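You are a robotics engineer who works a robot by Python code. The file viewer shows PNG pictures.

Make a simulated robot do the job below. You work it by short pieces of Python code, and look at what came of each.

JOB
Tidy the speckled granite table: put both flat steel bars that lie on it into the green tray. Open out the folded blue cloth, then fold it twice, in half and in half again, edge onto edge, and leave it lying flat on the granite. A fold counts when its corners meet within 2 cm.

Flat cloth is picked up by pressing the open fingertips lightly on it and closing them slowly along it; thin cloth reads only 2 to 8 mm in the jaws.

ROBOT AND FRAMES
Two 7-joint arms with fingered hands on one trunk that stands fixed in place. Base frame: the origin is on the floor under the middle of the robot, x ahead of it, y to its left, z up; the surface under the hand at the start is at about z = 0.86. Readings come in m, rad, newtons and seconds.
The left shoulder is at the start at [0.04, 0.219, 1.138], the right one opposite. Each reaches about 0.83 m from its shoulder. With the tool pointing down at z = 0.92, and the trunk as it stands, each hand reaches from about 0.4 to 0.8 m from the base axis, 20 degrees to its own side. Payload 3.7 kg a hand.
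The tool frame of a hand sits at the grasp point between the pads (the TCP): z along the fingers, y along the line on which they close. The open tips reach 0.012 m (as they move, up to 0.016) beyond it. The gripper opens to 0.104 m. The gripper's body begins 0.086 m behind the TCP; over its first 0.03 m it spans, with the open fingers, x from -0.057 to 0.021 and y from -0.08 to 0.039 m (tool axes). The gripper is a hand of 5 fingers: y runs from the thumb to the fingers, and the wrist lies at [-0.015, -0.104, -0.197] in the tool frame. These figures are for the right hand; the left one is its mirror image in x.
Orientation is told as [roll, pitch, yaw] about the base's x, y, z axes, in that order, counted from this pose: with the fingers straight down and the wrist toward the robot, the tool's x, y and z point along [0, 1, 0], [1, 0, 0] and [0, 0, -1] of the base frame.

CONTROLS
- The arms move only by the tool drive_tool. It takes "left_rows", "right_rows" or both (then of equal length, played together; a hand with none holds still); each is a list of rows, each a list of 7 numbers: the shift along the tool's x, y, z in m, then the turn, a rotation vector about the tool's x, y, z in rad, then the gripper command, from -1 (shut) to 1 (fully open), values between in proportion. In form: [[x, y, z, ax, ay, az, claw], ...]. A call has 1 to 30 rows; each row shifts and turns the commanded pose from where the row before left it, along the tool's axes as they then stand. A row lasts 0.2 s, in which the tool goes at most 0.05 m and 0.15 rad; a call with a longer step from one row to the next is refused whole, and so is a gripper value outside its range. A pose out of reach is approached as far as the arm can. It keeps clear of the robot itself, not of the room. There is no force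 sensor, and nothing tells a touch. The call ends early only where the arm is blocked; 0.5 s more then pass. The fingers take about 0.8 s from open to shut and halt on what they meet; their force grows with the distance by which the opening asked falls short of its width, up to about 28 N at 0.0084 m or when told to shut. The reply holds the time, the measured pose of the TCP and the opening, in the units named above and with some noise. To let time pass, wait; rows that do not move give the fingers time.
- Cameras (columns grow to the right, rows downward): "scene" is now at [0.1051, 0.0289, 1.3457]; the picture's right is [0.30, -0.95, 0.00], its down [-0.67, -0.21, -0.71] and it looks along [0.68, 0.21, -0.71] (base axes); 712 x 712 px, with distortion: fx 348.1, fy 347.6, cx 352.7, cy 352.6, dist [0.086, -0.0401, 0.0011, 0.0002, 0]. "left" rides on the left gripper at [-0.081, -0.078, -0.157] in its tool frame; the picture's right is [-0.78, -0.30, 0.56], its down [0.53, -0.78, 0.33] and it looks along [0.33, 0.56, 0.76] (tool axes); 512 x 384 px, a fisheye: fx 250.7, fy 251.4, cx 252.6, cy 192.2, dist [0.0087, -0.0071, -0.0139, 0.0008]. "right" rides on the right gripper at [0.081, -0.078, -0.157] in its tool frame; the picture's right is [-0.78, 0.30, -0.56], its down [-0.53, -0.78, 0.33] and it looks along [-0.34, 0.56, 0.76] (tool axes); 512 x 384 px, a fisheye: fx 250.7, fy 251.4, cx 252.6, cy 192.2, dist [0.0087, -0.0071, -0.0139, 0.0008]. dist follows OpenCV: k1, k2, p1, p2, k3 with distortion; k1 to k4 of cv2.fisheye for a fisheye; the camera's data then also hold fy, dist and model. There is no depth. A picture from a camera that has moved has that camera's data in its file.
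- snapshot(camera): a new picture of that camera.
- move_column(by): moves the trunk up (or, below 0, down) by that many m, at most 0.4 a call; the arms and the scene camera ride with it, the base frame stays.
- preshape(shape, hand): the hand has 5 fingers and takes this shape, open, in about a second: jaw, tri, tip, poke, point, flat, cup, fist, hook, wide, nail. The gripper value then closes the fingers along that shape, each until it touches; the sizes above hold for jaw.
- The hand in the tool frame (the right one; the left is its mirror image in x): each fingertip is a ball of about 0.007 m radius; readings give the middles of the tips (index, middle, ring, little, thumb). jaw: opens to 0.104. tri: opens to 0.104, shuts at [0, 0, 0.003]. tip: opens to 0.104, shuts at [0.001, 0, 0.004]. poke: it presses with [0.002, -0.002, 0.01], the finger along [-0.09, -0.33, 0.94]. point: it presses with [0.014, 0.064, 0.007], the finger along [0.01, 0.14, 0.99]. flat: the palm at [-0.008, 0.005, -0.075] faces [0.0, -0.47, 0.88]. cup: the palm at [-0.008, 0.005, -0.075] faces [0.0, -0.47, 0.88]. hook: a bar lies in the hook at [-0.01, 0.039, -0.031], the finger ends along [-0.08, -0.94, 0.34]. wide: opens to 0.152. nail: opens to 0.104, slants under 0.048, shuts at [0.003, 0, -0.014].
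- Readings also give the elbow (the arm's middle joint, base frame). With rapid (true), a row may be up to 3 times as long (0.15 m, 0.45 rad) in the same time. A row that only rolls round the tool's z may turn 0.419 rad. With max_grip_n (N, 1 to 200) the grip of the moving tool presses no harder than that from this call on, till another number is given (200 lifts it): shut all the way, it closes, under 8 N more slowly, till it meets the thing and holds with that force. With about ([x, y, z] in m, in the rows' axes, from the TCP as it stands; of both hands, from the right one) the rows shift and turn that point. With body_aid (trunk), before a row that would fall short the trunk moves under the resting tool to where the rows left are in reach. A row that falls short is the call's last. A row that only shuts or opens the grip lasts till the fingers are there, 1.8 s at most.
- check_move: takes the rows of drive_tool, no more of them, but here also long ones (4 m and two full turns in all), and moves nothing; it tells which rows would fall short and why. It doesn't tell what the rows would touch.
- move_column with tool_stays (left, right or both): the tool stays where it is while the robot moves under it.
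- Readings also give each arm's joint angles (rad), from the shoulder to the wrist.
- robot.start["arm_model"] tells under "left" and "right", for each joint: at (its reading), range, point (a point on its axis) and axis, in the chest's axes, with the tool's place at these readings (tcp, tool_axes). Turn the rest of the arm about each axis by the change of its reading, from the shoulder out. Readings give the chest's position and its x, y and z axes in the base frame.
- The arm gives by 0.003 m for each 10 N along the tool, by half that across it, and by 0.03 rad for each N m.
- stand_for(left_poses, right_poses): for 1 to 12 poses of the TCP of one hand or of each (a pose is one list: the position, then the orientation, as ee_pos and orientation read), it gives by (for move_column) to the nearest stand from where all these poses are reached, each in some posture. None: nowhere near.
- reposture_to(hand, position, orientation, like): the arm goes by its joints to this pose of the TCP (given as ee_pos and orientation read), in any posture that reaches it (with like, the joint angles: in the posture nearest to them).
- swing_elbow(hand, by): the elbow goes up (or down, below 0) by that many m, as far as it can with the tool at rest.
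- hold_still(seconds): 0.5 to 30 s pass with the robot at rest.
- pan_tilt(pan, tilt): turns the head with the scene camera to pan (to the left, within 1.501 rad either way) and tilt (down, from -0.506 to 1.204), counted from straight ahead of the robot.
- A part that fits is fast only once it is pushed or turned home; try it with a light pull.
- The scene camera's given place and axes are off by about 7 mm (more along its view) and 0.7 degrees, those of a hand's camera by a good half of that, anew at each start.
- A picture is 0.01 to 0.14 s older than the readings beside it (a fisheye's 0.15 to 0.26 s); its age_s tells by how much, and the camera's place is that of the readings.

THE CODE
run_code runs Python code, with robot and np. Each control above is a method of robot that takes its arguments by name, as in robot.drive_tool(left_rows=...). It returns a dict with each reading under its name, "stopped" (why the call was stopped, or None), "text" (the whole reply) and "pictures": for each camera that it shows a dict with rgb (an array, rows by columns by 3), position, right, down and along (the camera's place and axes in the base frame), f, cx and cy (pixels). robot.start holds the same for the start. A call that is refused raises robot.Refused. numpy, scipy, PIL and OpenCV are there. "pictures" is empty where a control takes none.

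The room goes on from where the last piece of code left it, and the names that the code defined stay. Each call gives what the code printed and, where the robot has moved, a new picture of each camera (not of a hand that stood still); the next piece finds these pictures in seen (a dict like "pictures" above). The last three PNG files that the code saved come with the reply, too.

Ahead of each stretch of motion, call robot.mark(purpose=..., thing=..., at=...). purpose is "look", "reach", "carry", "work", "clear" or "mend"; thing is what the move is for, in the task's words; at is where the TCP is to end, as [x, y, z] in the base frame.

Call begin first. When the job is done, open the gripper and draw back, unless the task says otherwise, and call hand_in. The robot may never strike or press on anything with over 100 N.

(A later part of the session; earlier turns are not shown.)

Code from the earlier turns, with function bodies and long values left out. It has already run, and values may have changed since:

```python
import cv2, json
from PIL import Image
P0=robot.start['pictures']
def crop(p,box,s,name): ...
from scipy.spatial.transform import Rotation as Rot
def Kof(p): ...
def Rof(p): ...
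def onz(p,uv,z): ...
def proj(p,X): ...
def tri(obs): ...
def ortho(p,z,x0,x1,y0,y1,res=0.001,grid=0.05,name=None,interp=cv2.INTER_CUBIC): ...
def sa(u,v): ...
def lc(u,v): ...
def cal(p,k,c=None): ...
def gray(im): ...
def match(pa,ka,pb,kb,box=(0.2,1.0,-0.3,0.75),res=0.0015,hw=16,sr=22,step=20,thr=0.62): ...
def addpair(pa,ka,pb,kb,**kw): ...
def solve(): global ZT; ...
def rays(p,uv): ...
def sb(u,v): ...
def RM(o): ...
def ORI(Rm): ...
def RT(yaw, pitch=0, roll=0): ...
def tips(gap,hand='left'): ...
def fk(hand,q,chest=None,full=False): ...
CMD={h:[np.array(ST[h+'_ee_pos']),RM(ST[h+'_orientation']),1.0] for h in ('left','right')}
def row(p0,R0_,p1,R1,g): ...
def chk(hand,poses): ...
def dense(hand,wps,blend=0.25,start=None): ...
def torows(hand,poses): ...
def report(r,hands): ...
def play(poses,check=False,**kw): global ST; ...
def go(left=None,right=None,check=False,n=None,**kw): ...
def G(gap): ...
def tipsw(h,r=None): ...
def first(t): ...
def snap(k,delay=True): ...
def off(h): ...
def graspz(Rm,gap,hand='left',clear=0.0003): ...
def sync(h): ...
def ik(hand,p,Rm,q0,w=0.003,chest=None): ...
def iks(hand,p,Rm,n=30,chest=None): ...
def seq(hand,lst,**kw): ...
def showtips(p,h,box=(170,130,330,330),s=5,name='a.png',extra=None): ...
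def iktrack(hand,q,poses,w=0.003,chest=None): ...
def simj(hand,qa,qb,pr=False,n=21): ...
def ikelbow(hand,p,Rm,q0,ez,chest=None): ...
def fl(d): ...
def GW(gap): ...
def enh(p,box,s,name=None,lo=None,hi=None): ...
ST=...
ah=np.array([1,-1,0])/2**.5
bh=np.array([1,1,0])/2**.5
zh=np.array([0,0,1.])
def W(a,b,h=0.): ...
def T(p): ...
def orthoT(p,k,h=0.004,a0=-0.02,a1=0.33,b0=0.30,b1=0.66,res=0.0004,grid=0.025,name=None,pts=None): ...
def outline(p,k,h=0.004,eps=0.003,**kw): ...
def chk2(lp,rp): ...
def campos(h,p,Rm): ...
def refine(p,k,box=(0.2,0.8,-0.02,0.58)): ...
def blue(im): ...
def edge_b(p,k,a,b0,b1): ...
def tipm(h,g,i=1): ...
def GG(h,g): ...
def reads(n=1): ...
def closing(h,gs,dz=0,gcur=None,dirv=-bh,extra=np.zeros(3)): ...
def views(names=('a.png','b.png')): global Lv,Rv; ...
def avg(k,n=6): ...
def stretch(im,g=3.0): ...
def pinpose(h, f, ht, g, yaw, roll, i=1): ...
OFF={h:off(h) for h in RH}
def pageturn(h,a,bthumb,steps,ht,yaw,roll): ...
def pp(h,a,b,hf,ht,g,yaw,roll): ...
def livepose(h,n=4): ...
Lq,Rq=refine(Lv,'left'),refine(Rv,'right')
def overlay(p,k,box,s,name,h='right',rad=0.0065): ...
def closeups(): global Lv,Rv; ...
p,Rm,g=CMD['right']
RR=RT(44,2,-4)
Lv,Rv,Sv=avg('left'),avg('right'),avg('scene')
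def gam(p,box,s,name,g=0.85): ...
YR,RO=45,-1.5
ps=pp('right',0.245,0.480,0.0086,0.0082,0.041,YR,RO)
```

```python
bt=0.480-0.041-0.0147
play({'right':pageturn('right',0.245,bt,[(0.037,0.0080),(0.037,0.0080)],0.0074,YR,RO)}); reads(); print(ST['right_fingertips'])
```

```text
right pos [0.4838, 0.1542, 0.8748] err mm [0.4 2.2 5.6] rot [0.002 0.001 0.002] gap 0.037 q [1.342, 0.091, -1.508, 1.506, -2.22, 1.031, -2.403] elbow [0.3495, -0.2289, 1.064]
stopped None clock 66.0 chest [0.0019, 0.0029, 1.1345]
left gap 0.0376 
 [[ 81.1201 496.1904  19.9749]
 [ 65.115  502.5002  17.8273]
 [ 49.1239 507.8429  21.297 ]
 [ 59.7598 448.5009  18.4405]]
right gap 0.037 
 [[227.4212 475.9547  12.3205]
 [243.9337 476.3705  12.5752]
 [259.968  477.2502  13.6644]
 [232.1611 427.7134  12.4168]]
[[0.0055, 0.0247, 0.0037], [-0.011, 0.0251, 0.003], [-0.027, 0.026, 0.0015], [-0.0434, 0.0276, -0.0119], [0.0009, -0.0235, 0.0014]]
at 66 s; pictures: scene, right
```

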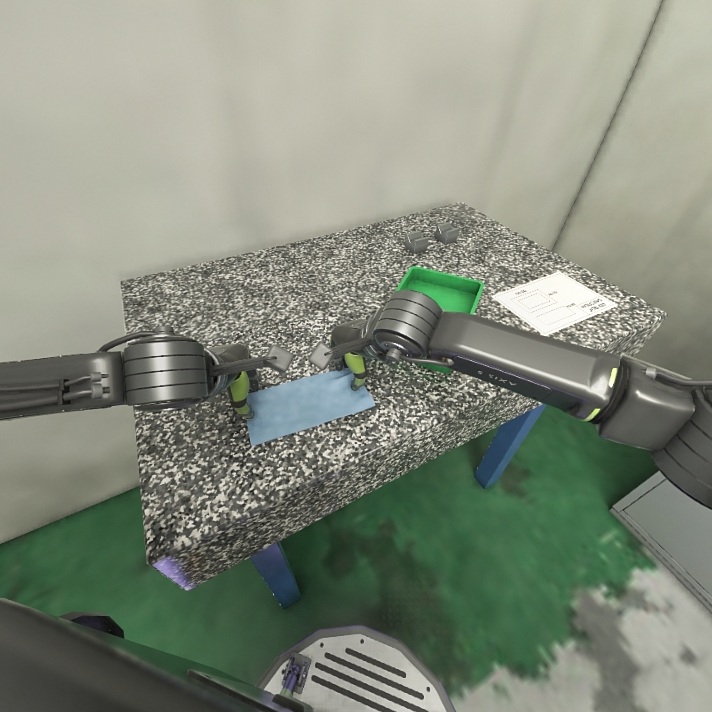

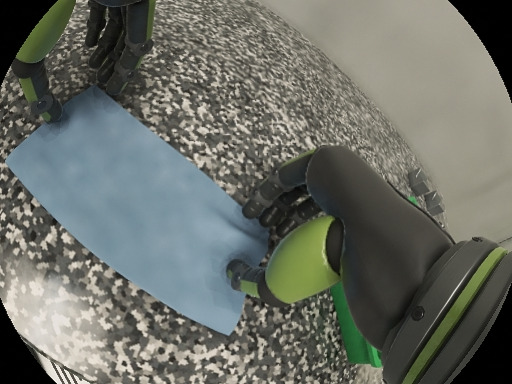

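```python
def campose_rel(h):
    # camera pose in the tool frame, from the stated mount
    p=snap(h); r=robot.check_move(**{h+'_rows':[[0,0,0,0,0,0,CMD[h][2]]]})
    return p
MOUNT={}
for h in ('left','right'):
    Rt0=RM(robot.start[h+'_orientation']); MOUNT[h]=(Rt0.T@(P0[h]['position']-np.array(robot.start[h+'_ee_pos'])),Rt0.T@Rof(P0[h])); print(h,MOUNT[h][0])
def toolof(p,h):
    Rt=Rof(p)@MOUNT[h][1].T; return p['position']-Rt@MOUNT[h][0],Rt
def vispose(h,p=None):
    p=p or avg(h,2); q=refine(p,h); return toolof(q,h),toolof(p,h),q
(pv,Rv_),(pr_,Rr_),q=vispose('right')
print('vision',pv,'picture reading',pr_,'call reading',ST['right_ee_pos'])
tt=np.array([[0.006,0.0247,0.0039],[-0.011,0.0251,0.0039],[0,-0.0235,0.003]])
print(T(pv+tt@Rv_.T)*1000); print(T(pr_+tt@Rr_.T)*1000)
(pv2,Rv2),(pr2,Rr2),q2=vispose('right',Rv); tt2=np.array([[0.006,0.028,0.0039],[-0.011,0.028,0.0039],[0,-0.028,0.003]]); print('before',pv2,pr2); print(T(pv2+tt2@Rv2.T)*1000)
(pv2,Rv2),(pr2,Rr2),q2=vispose('right',Rq); tt2=np.array([[0.006,0.028,0.0039],[-0.011,0.028,0.0039],[0,-0.029,0.003]]); print('trial 3',pv2,pr2); print(T(pv2+tt2@Rv2.T)*1000)
closeups()
```

```text
left [-0.0828 -0.0779 -0.156 ]
right [ 0.0822 -0.0769 -0.1559]
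vision [0.4835 0.1534 0.8742] picture reading [0.4847 0.1541 0.8735] call reading [0.4838, 0.1542, 0.8748]
[[227.3588 475.2159  11.5275]
 [244.3516 475.6301  11.0471]
 [233.3629 427.0271  10.1729]]
[[227.6415 476.4944  10.8509]
 [244.6349 476.9157  10.3966]
 [233.6679 428.308    9.5055]]
before [0.4843 0.1549 0.8747] [0.4853 0.1553 0.8743]
[[226.8524 480.0792  12.131 ]
 [243.8435 480.0736  11.5796]
 [232.7896 424.0845  10.6622]]
trial 3 [0.4868 0.1649 0.8739] [0.4868 0.1649 0.8739]
[[222.0047 489.0007  10.5194]
 [238.9513 488.6121   9.2297]
 [226.7466 431.8768  10.9511]]
at 66 s; pictures: a.png, b.png, c.png
```

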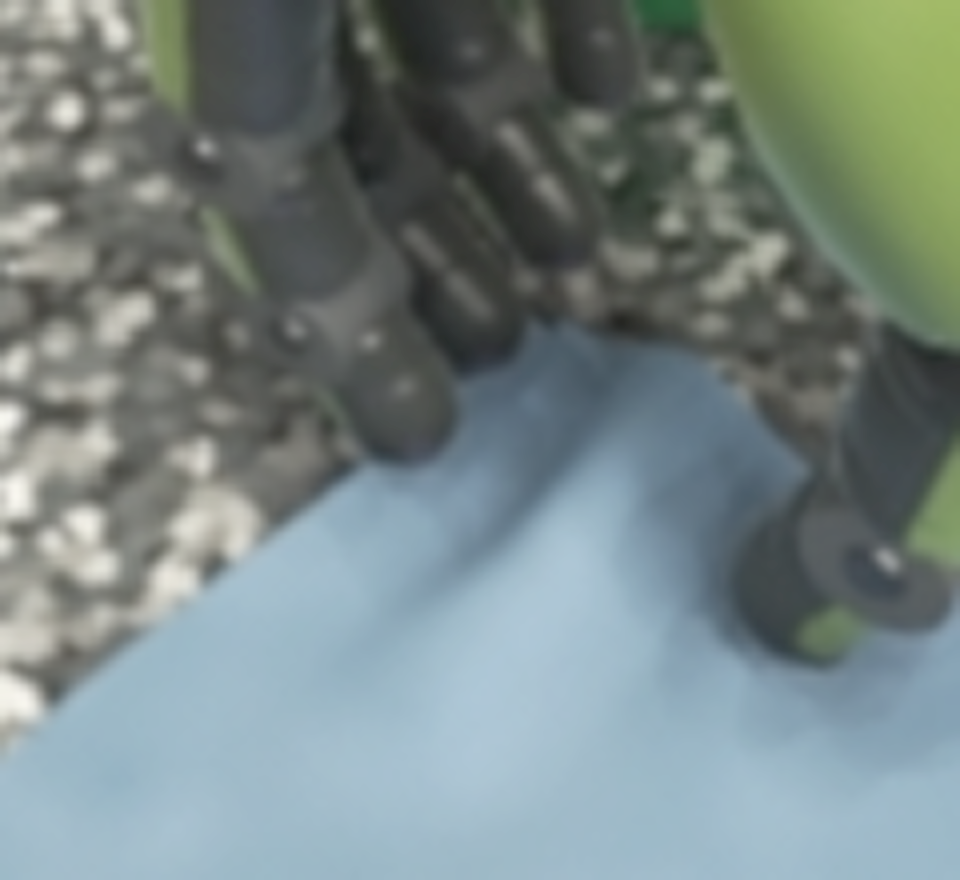

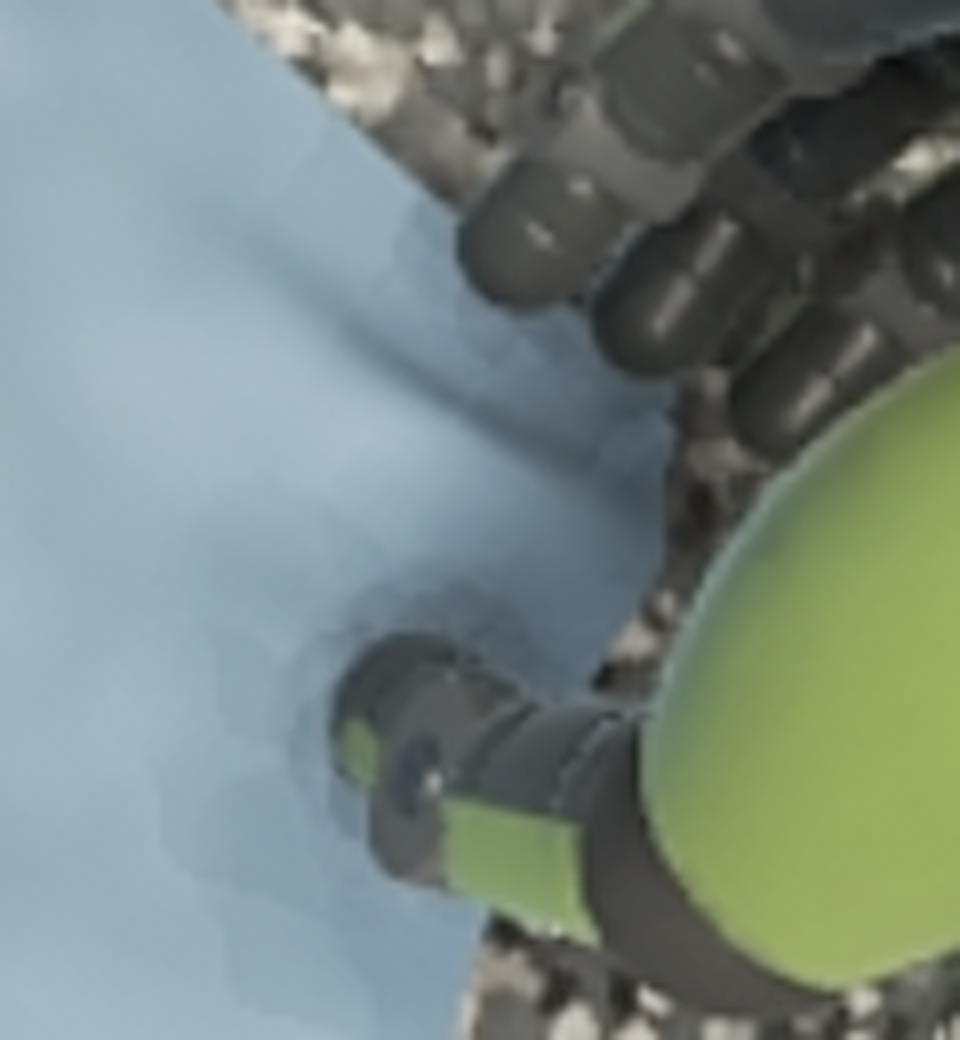

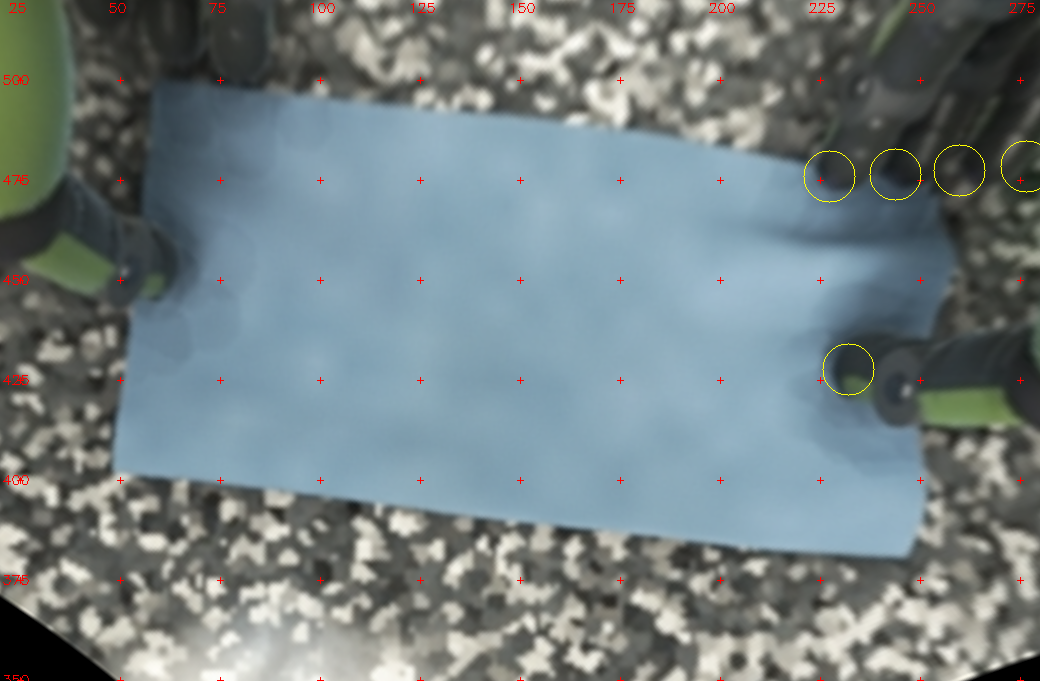

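```python
for h in MOUNT: MOUNT[h]=(np.array([-0.0815 if h=='left' else 0.0815,-0.0777,-0.1568]),MOUNT[h][1])
play({'right':pageturn('right',0.245,bt,[(0.033,0.0078),(0.029,0.0078),(0.029,0.0078)],0.0074,YR,RO)}); reads(); print(ST['right_fingertips'])
closeups()
(pv,Rv_),_,q=vispose('right',Rv); tt=np.array(ST['right_fingertips']); print(T(pv+tt@Rv_.T)*1000)
```

```text
right pos [0.4799, 0.1497, 0.871] err mm [-0.7  0.5  1.9] rot [ 0.     0.002 -0.   ] gap 0.0222 q [1.339, 0.106, -1.511, 1.534, -2.231, 1.037, -2.388] elbow [0.3474, -0.2304, 1.0617]
stopped None clock 67.1 chest [0.0021, 0.0028, 1.1344]
left gap 0.0376 
 [[ 81.2616 495.9075  20.2749]
 [ 65.2564 502.2173  18.1273]
 [ 49.2653 507.56    21.597 ]
 [ 59.9013 448.2181  18.7405]]
right gap 0.0222 
 [[227.2138 459.9027   8.9195]
 [243.8339 463.6732   9.5212]
 [260.7737 460.6155  10.6142]
 [232.3542 432.9494   9.4911]]
[[0.0062, 0.0146, 0.0029], [-0.0104, 0.0184, 0.002], [-0.0273, 0.0154, 0.0003], [-0.0423, 0.0175, -0.012], [0.0011, -0.0123, 0.001]]
[[226.9899 461.0167  10.1028]
 [243.613  464.7758  10.6947]
 [260.5514 461.7062  11.7762]
 [275.8992 463.2624  23.7229]
 [232.1123 434.0598  10.6648]]
at 68 s; pictures: scene, right, a.png, b.png, c.png
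```

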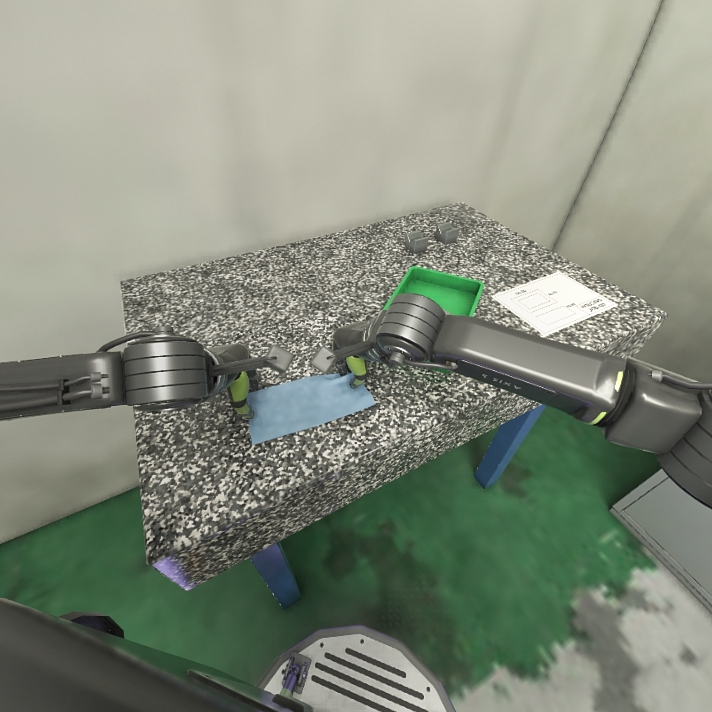

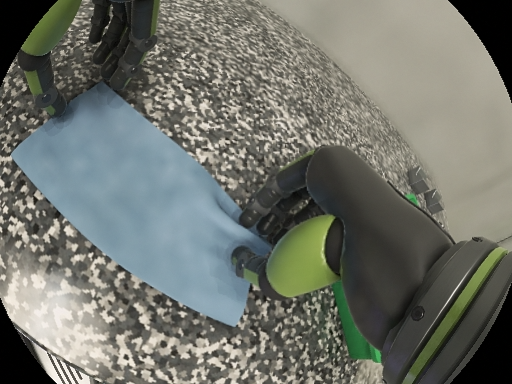

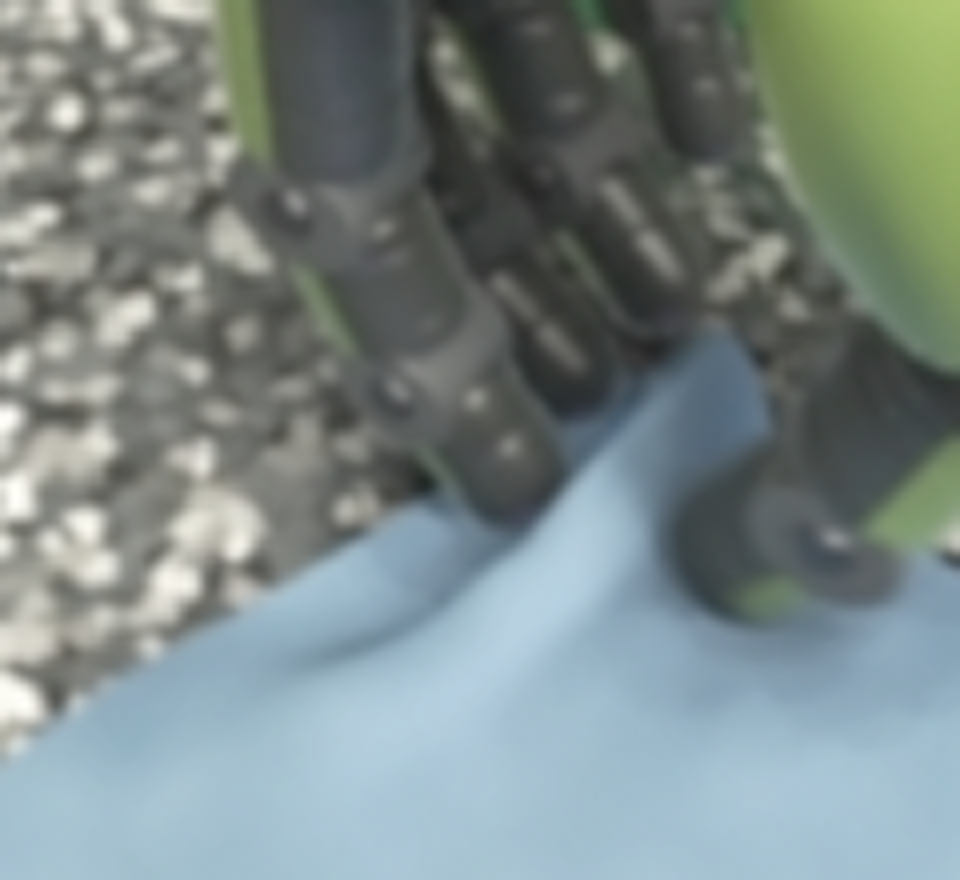

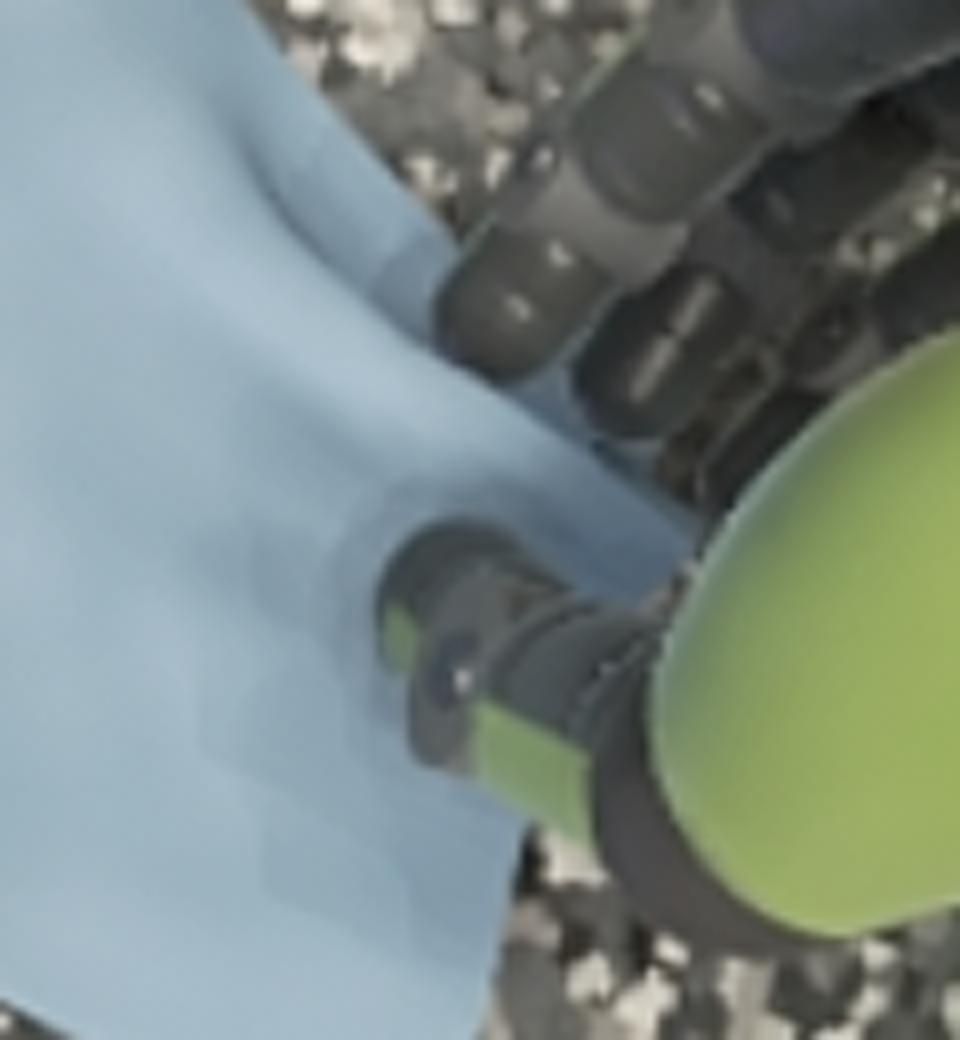

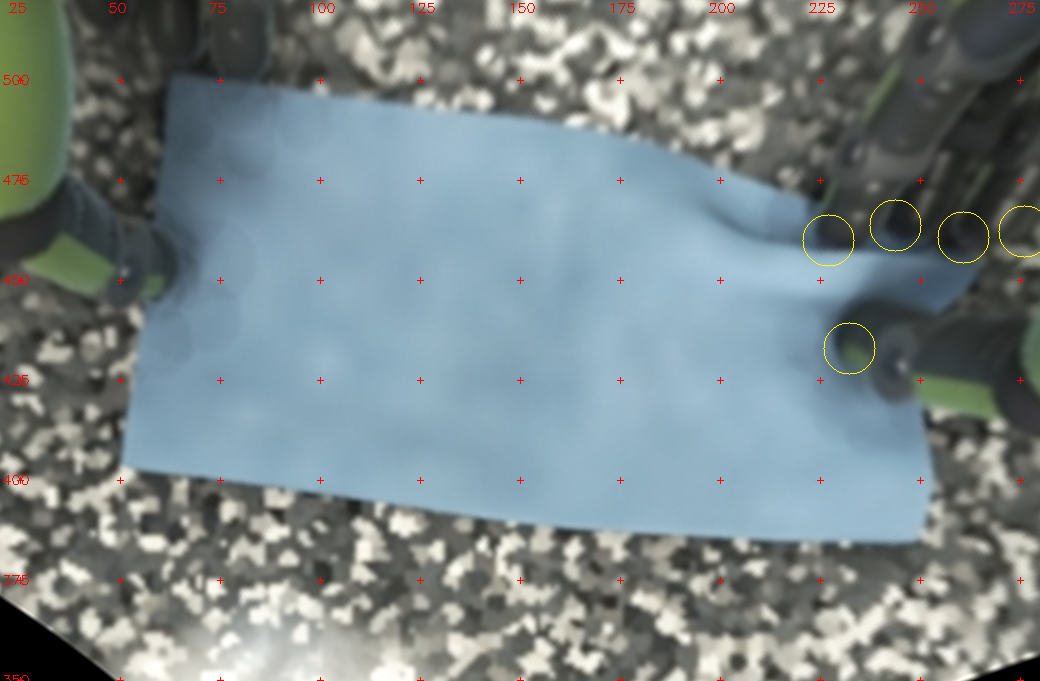

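```python
def about(h,pt,dpitch,shift=np.zeros(3),g=None,base=None):
    p,Rm,g0_=base or CMD[h]; ax=np.cross(Rm[:,1]*[1,1,0],zh); ax/=np.linalg.norm(ax)
    D=Rot.from_rotvec(ax*np.radians(dpitch)).as_matrix(); c=p+Rm@pt
    return (c+D@(p-c)+shift,D@Rm,g0_ if g is None else GG(h,g))
th=np.array(ST['right_fingertips'][4])
play({'right':[about('right',th,3.5),about('right',th,7,g=0.022),about('right',th,10,g=0.017),about('right',th,10,g=0.017)]},max_grip_n=4); reads(); print(ST['right_fingertips'])
closeups()
```

```text
right pos [0.4804, 0.1491, 0.8738] err mm [0.1 0.2 2.6] rot [-0.001 -0.001  0.   ] gap 0.0188 q [1.248, 0.185, -1.496, 1.665, -2.489, 0.953, -2.274] elbow [0.3413, -0.259, 1.0402]
stopped None clock 69.0 chest [0.0003, 0.0019, 1.1364]
left gap 0.0376 
 [[ 81.403  496.1904  19.9749]
 [ 65.3978 502.5002  17.8273]
 [ 49.4067 507.8429  21.297 ]
 [ 60.0427 448.5009  18.4405]]
right gap 0.0188 
 [[228.1859 458.4067  13.9541]
 [245.0605 462.6629  13.7537]
 [260.8387 457.4732  15.4669]
 [234.2432 434.7264  10.3481]]
[[0.006, 0.013, 0.0029], [-0.0109, 0.0171, 0.0036], [-0.0266, 0.0124, 0.0004], [-0.0433, 0.0138, -0.012], [0.0, -0.0109, 0.0011]]
at 69 s; pictures: scene, right, a.png, b.png, c.png
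```

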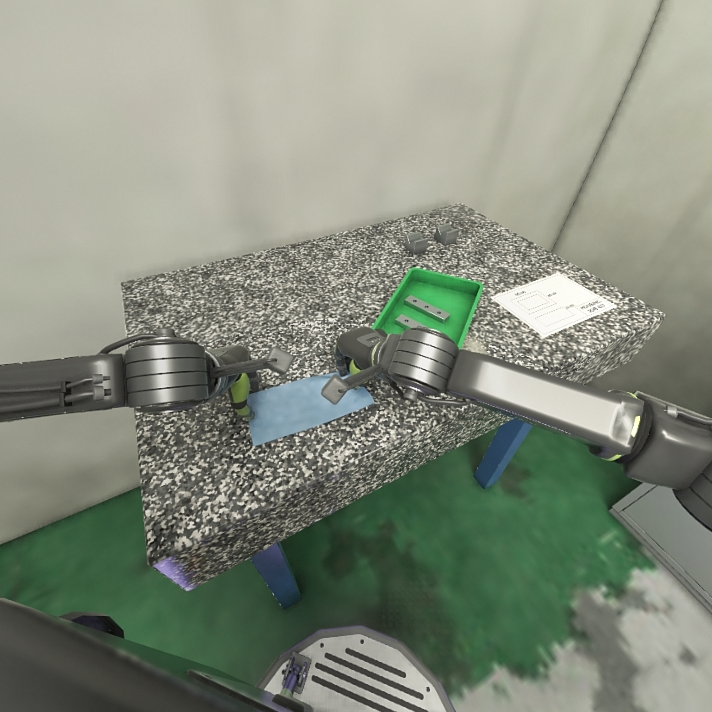

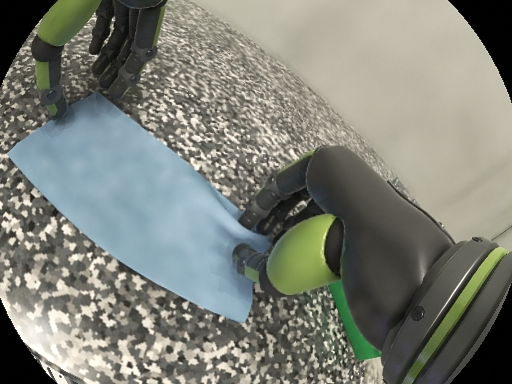

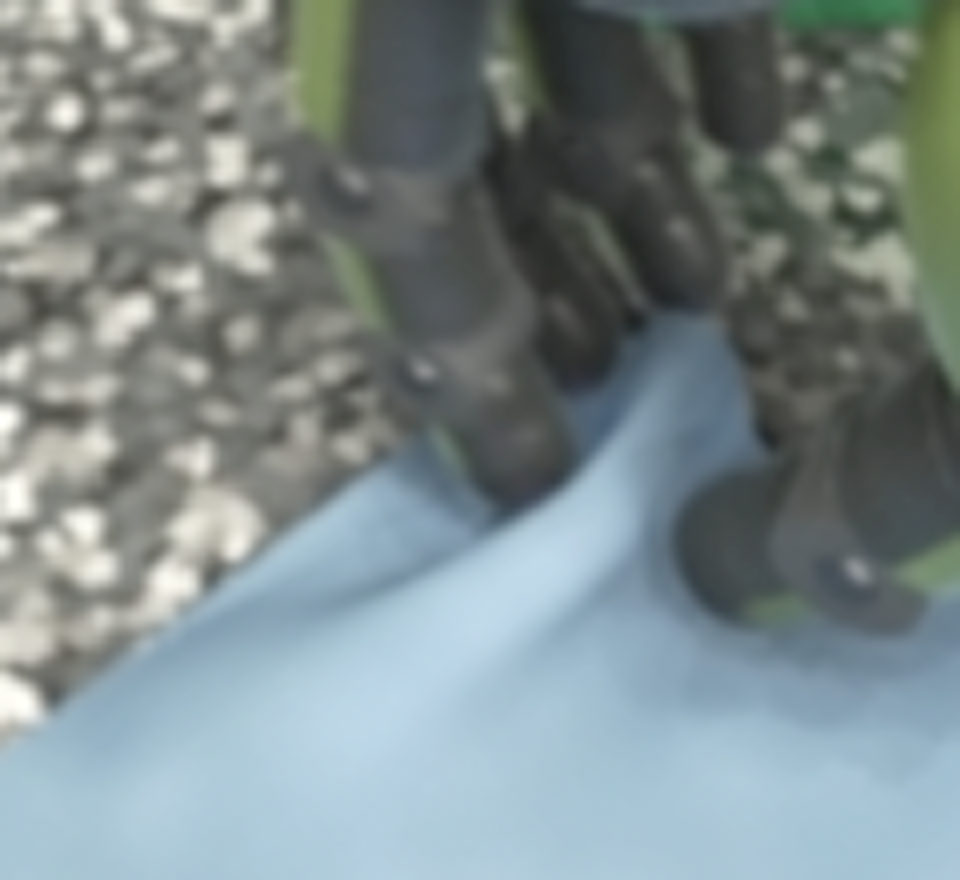

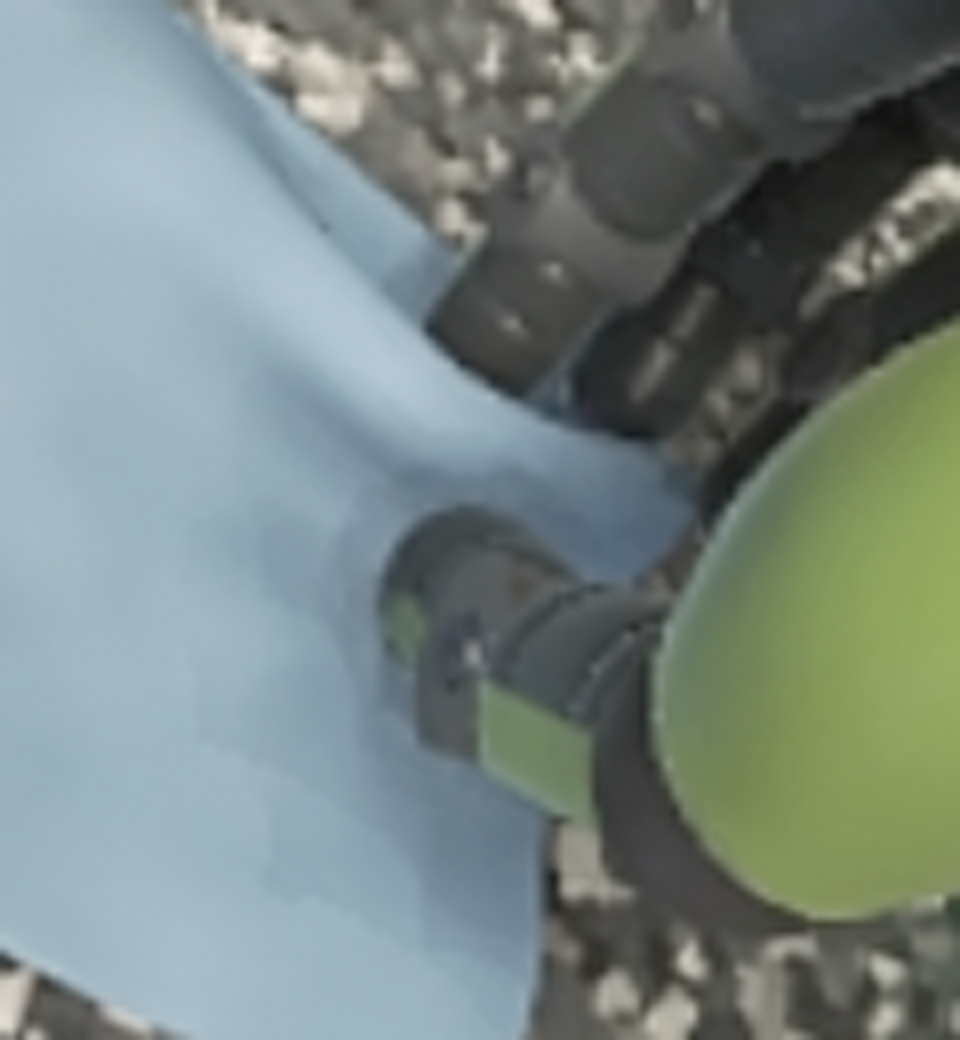

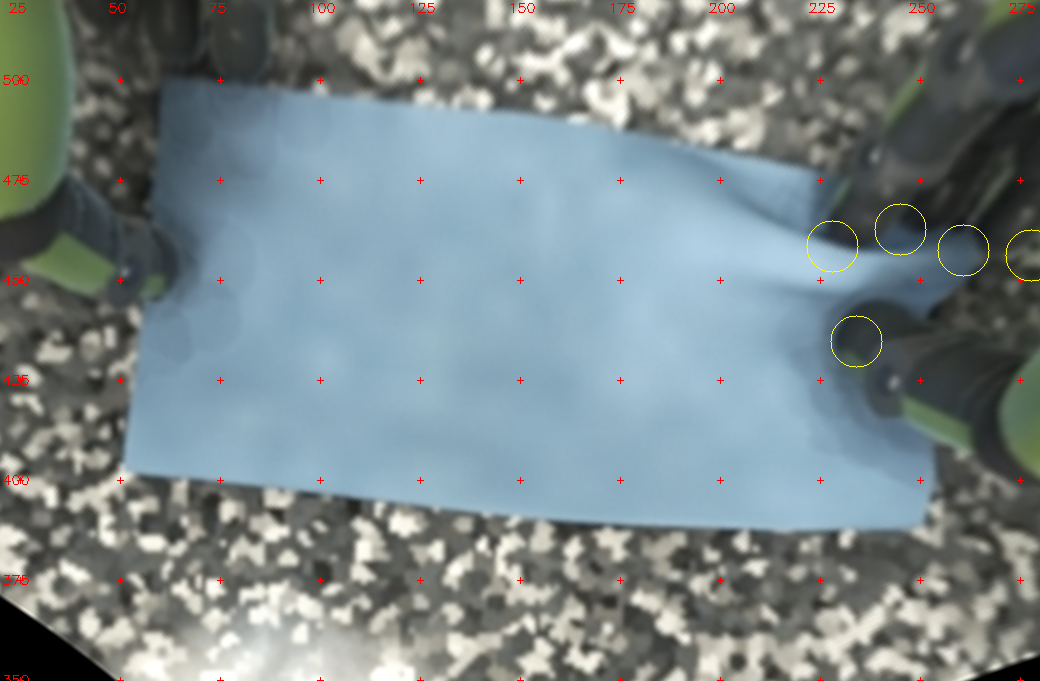

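```python
Lv,Rv=avg('left',10),avg('right',10)
def hp(p,box,s,name,g=2.5):
    a=cv2.resize(p['rgb'][box[1]:box[3],box[0]:box[2]].astype(np.float32),None,fx=s,fy=s,interpolation=cv2.INTER_CUBIC)
    b=cv2.GaussianBlur(a,(0,0),s*2.5); m=(a[...,2]-a[...,0])>18; med=np.median(a[m],0)
    o=(a-med)*1.4+(a-b)*g*0.6+med*0.9+15; Image.fromarray(np.clip(o,0,255).astype(np.uint8)).save(name)
hp(Lv,(320,90,430,180),9,'a.png'); hp(Rv,(175,150,290,270),9,'b.png')
```

```text
at 69 s; pictures: a.png, b.png
```

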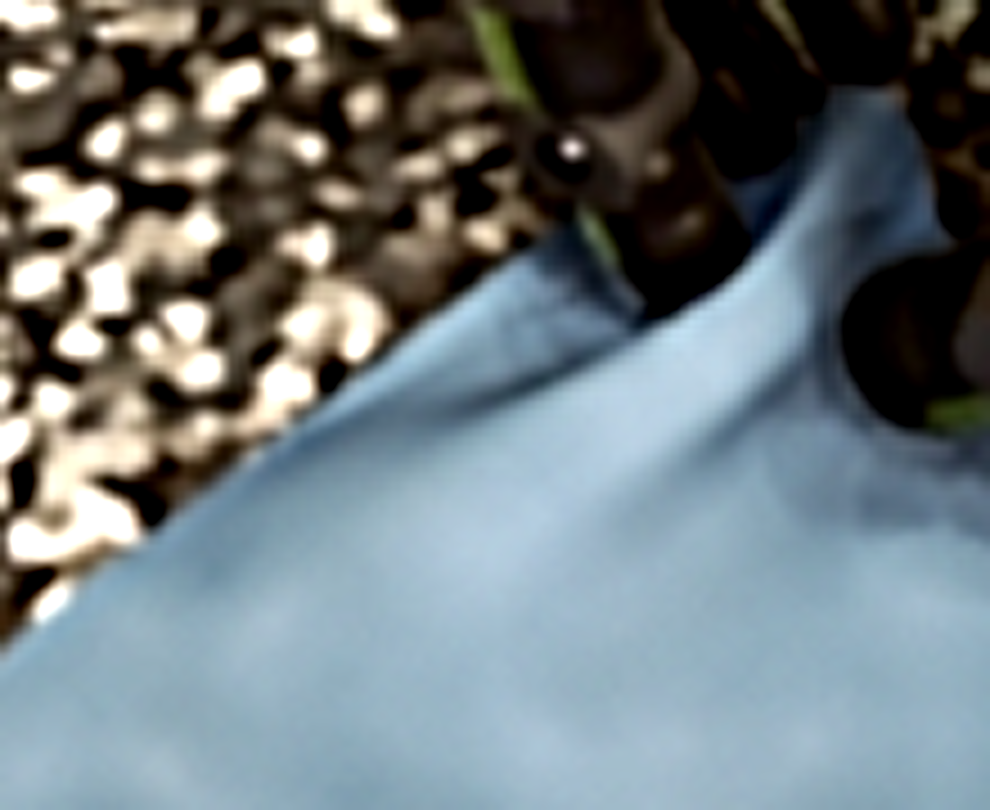

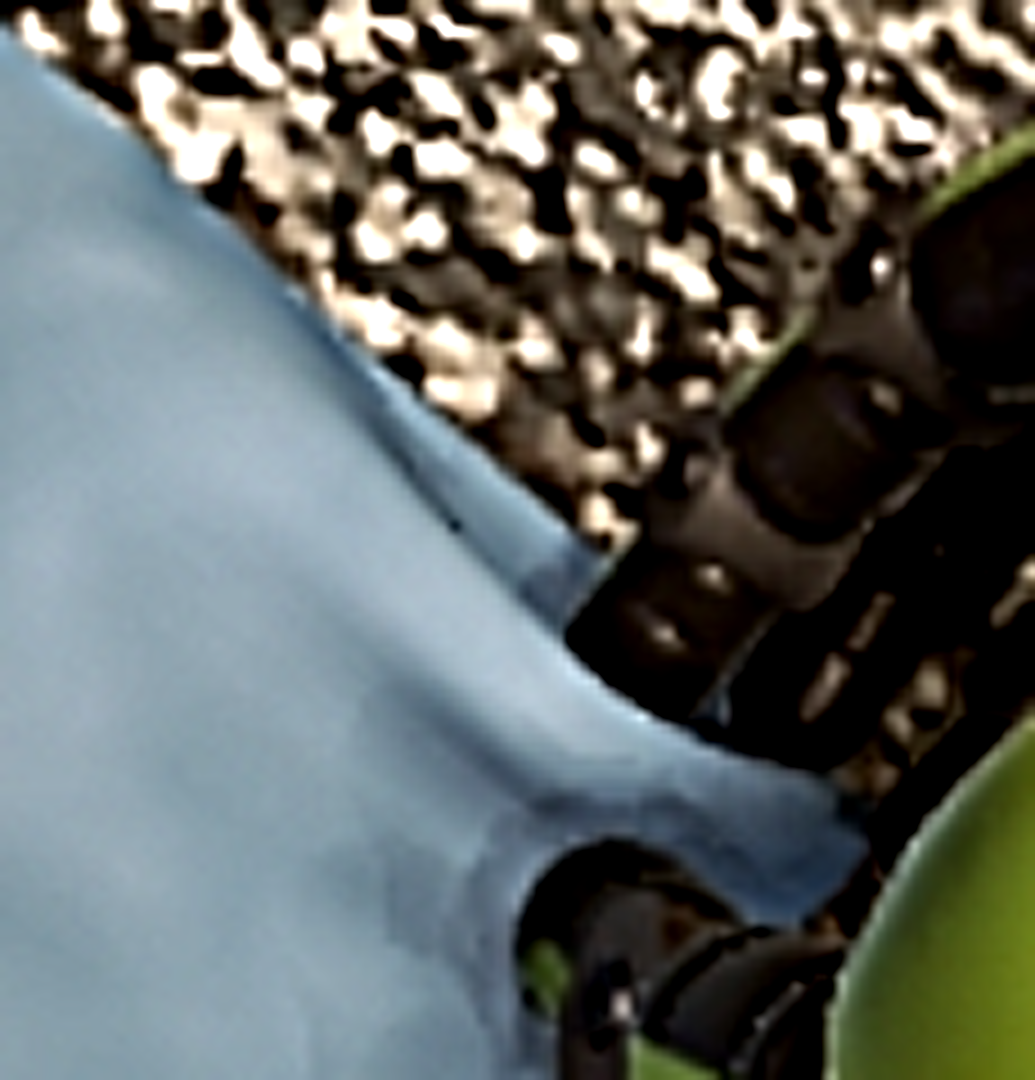

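```python
th=np.array(ST['right_fingertips'][4])
play({'right':[about('right',th,3.5),about('right',th,7),about('right',th,7)]}); reads(); print(ST['right_fingertips'])
closeups()
```

```text
right pos [0.48, 0.1501, 0.8759] err mm [0.1 1.6 3.4] rot [ 0.001 -0.002  0.002] gap 0.0164 q [1.178, 0.23, -1.485, 1.731, -2.676, 0.888, -2.199] elbow [0.3309, -0.2709, 1.0218]
stopped None clock 70.3 chest [0.0002, 0.0019, 1.1364]
left gap 0.0376 
 [[ 81.3323 496.1197  20.1749]
 [ 65.3271 502.4295  18.0273]
 [ 49.336  507.7722  21.497 ]
 [ 59.972  448.4302  18.6405]]
right gap 0.0164 
 [[227.1801 458.7017  17.702 ]
 [244.7471 460.9763  17.065 ]
 [260.1401 454.9052  18.0691]
 [232.428  435.8049   9.8837]]
[[0.006, 0.013, 0.0029], [-0.0116, 0.0149, 0.0038], [-0.0269, 0.0095, 0.0004], [-0.0431, 0.0122, -0.0121], [0.0008, -0.0112, 0.0024]]
at 70 s; pictures: scene, right, a.png, b.png, c.png
```

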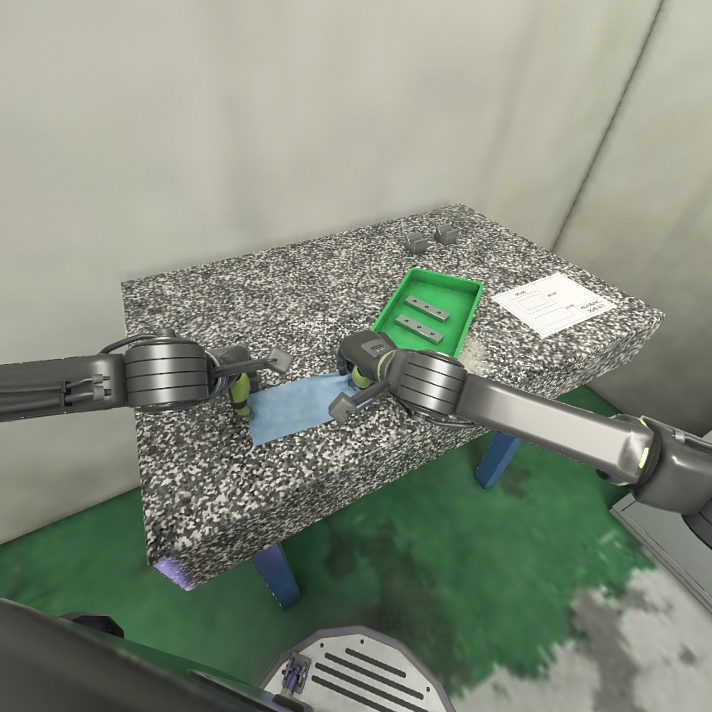

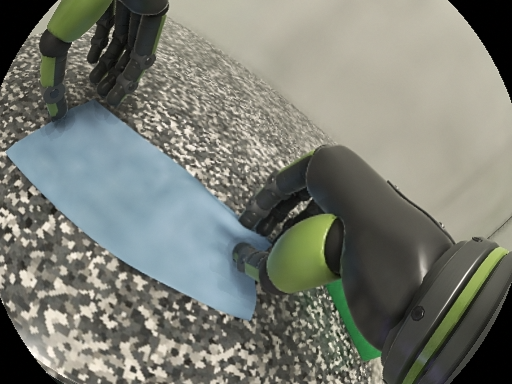

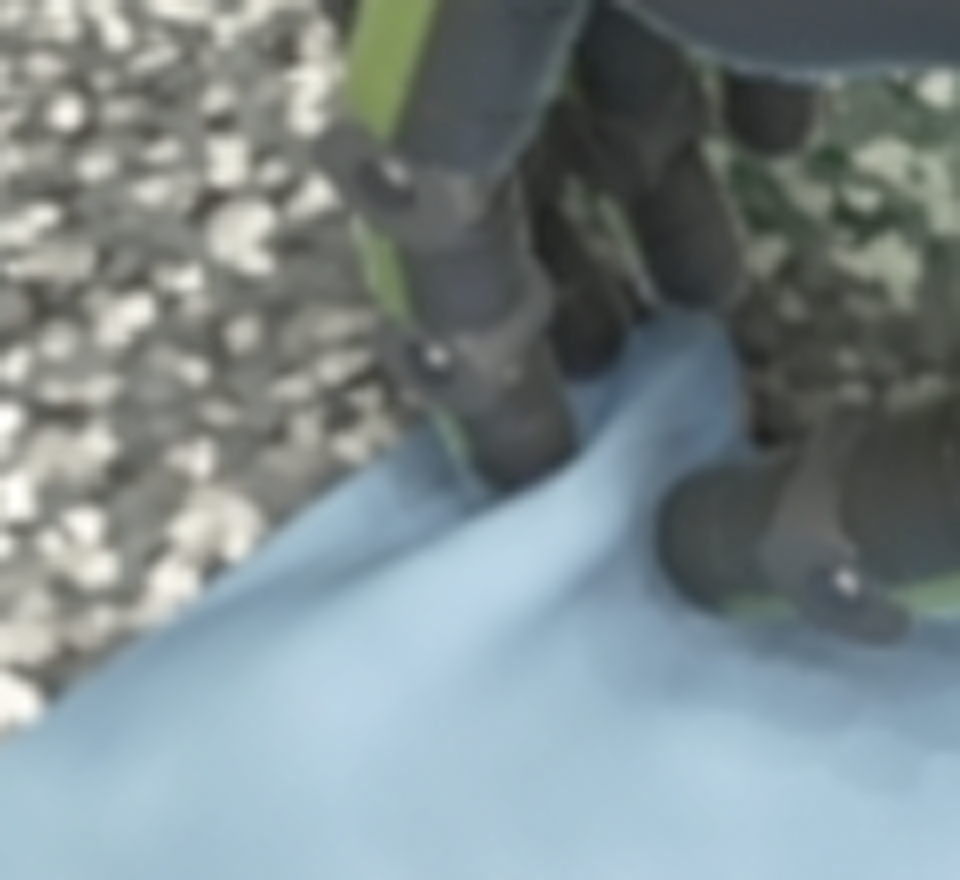

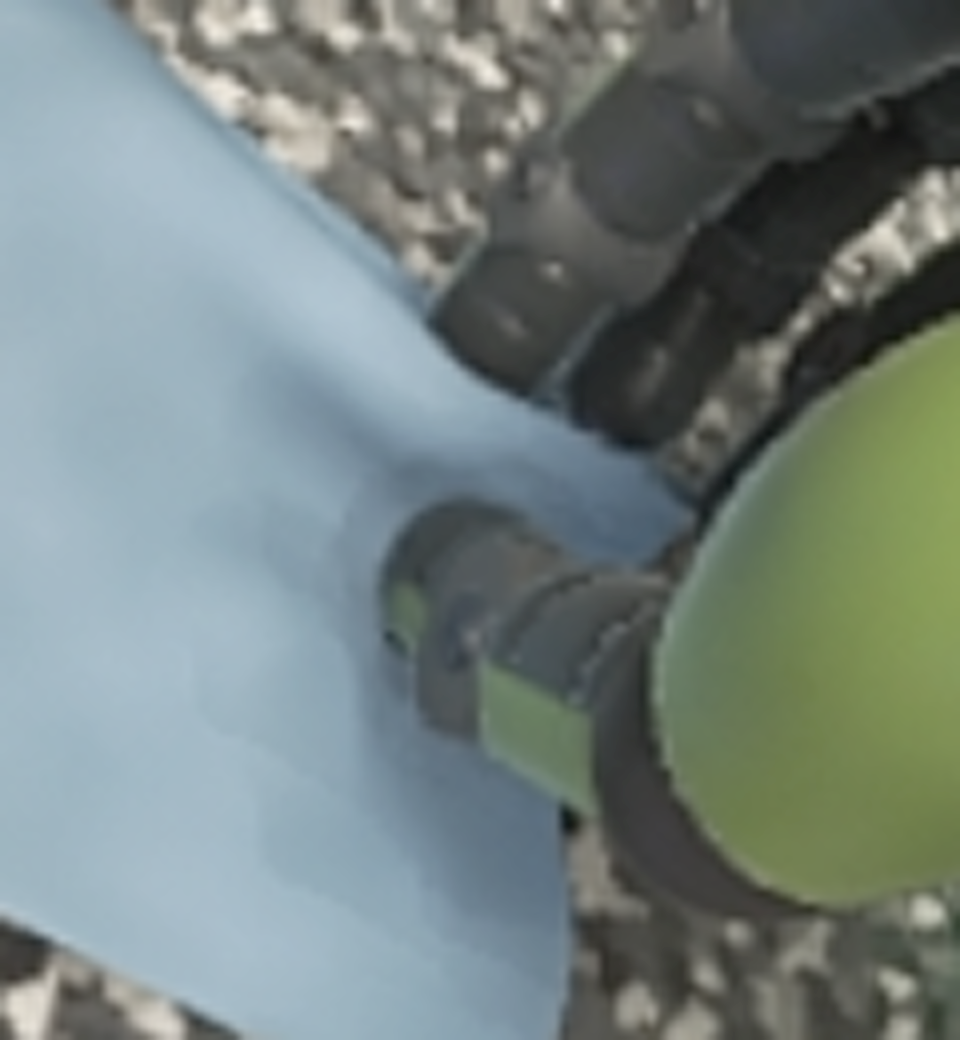

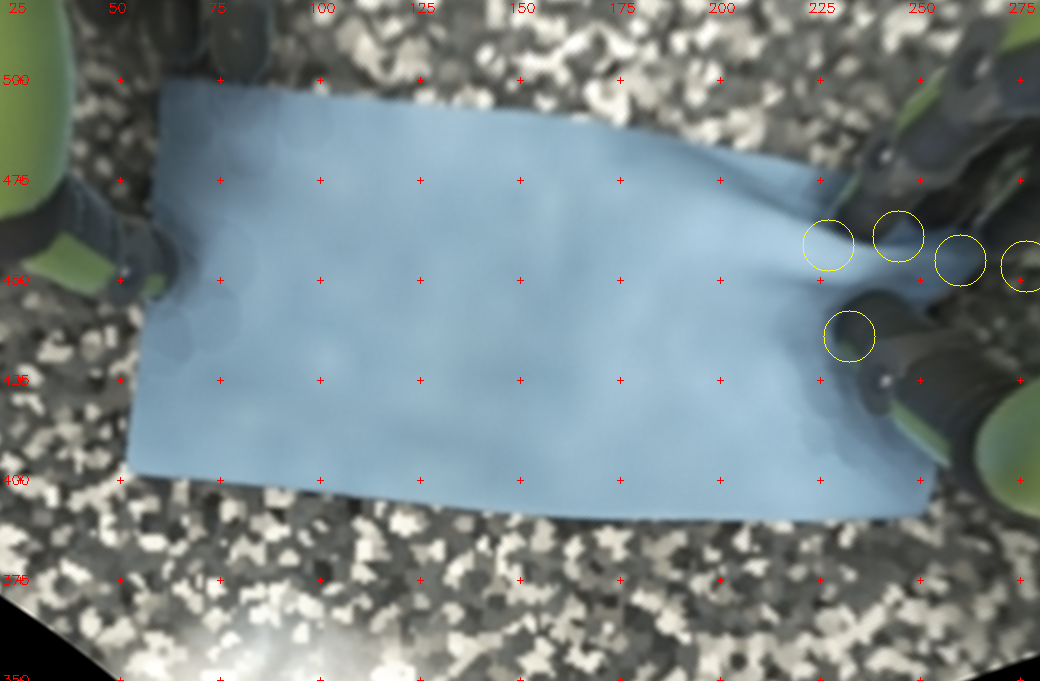

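```python
robot.mark(purpose='work',thing='folded blue cloth: lift its corner',at=[float(v) for v in W(0.23,0.45,0.055)])
p,Rm,g=CMD['right']
seq('right',[(p+0.0015*zh,None,G(0.008)),(None,None,-1),(None,None,None),(None,None,None)],max_grip_n=10); print(ST['right_fingertips'])
if ST['right_finger_gap']<0.011:
    go(right=[(p+0.04*zh-0.004*ah,RT(45,10,-3),None,0.012)]); print(ST['right_fingertips'])
Lv,Rv=snap('left'),snap('right'); gam(Lv,(290,20,490,220),5,'a.png'); gam(Rv,(100,150,320,380),4.5,'b.png')
```

```text
right pos [0.4804, 0.1479, 0.876] err mm [ 0.5 -0.6  2. ] rot [-0.    -0.     0.002] gap 0.01 q [1.176, 0.232, -1.485, 1.737, -2.676, 0.89, -2.199] elbow [0.3311, -0.2741, 1.0214]
stopped None clock 71.7 chest [0.0005, 0.002, 1.1364]
[[0.0056, 0.0092, 0.003], [-0.0111, 0.011, 0.0029], [-0.027, 0.0081, 0.0002], [-0.0435, 0.0102, -0.0123], [0.0007, -0.0036, 0.0002]]
right pos [0.4767, 0.1518, 0.9145] err mm [-0.4  0.4  2. ] rot [-0.003  0.002  0.003] gap 0.0076 q [1.344, 0.169, -1.457, 1.662, -2.318, 1.012, -2.316] elbow [0.3454, -0.256, 1.0679]
stopped None clock 73.1 chest [0.0007, 0.0022, 1.1364]
[[0.0062, 0.0097, 0.0042], [-0.0115, 0.0106, 0.0029], [-0.0266, 0.0064, 0.0001], [-0.0428, 0.0079, -0.0113], [0.0, -0.0042, 0.0015]]
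at 73 s; pictures: scene, right, a.png, b.png
```

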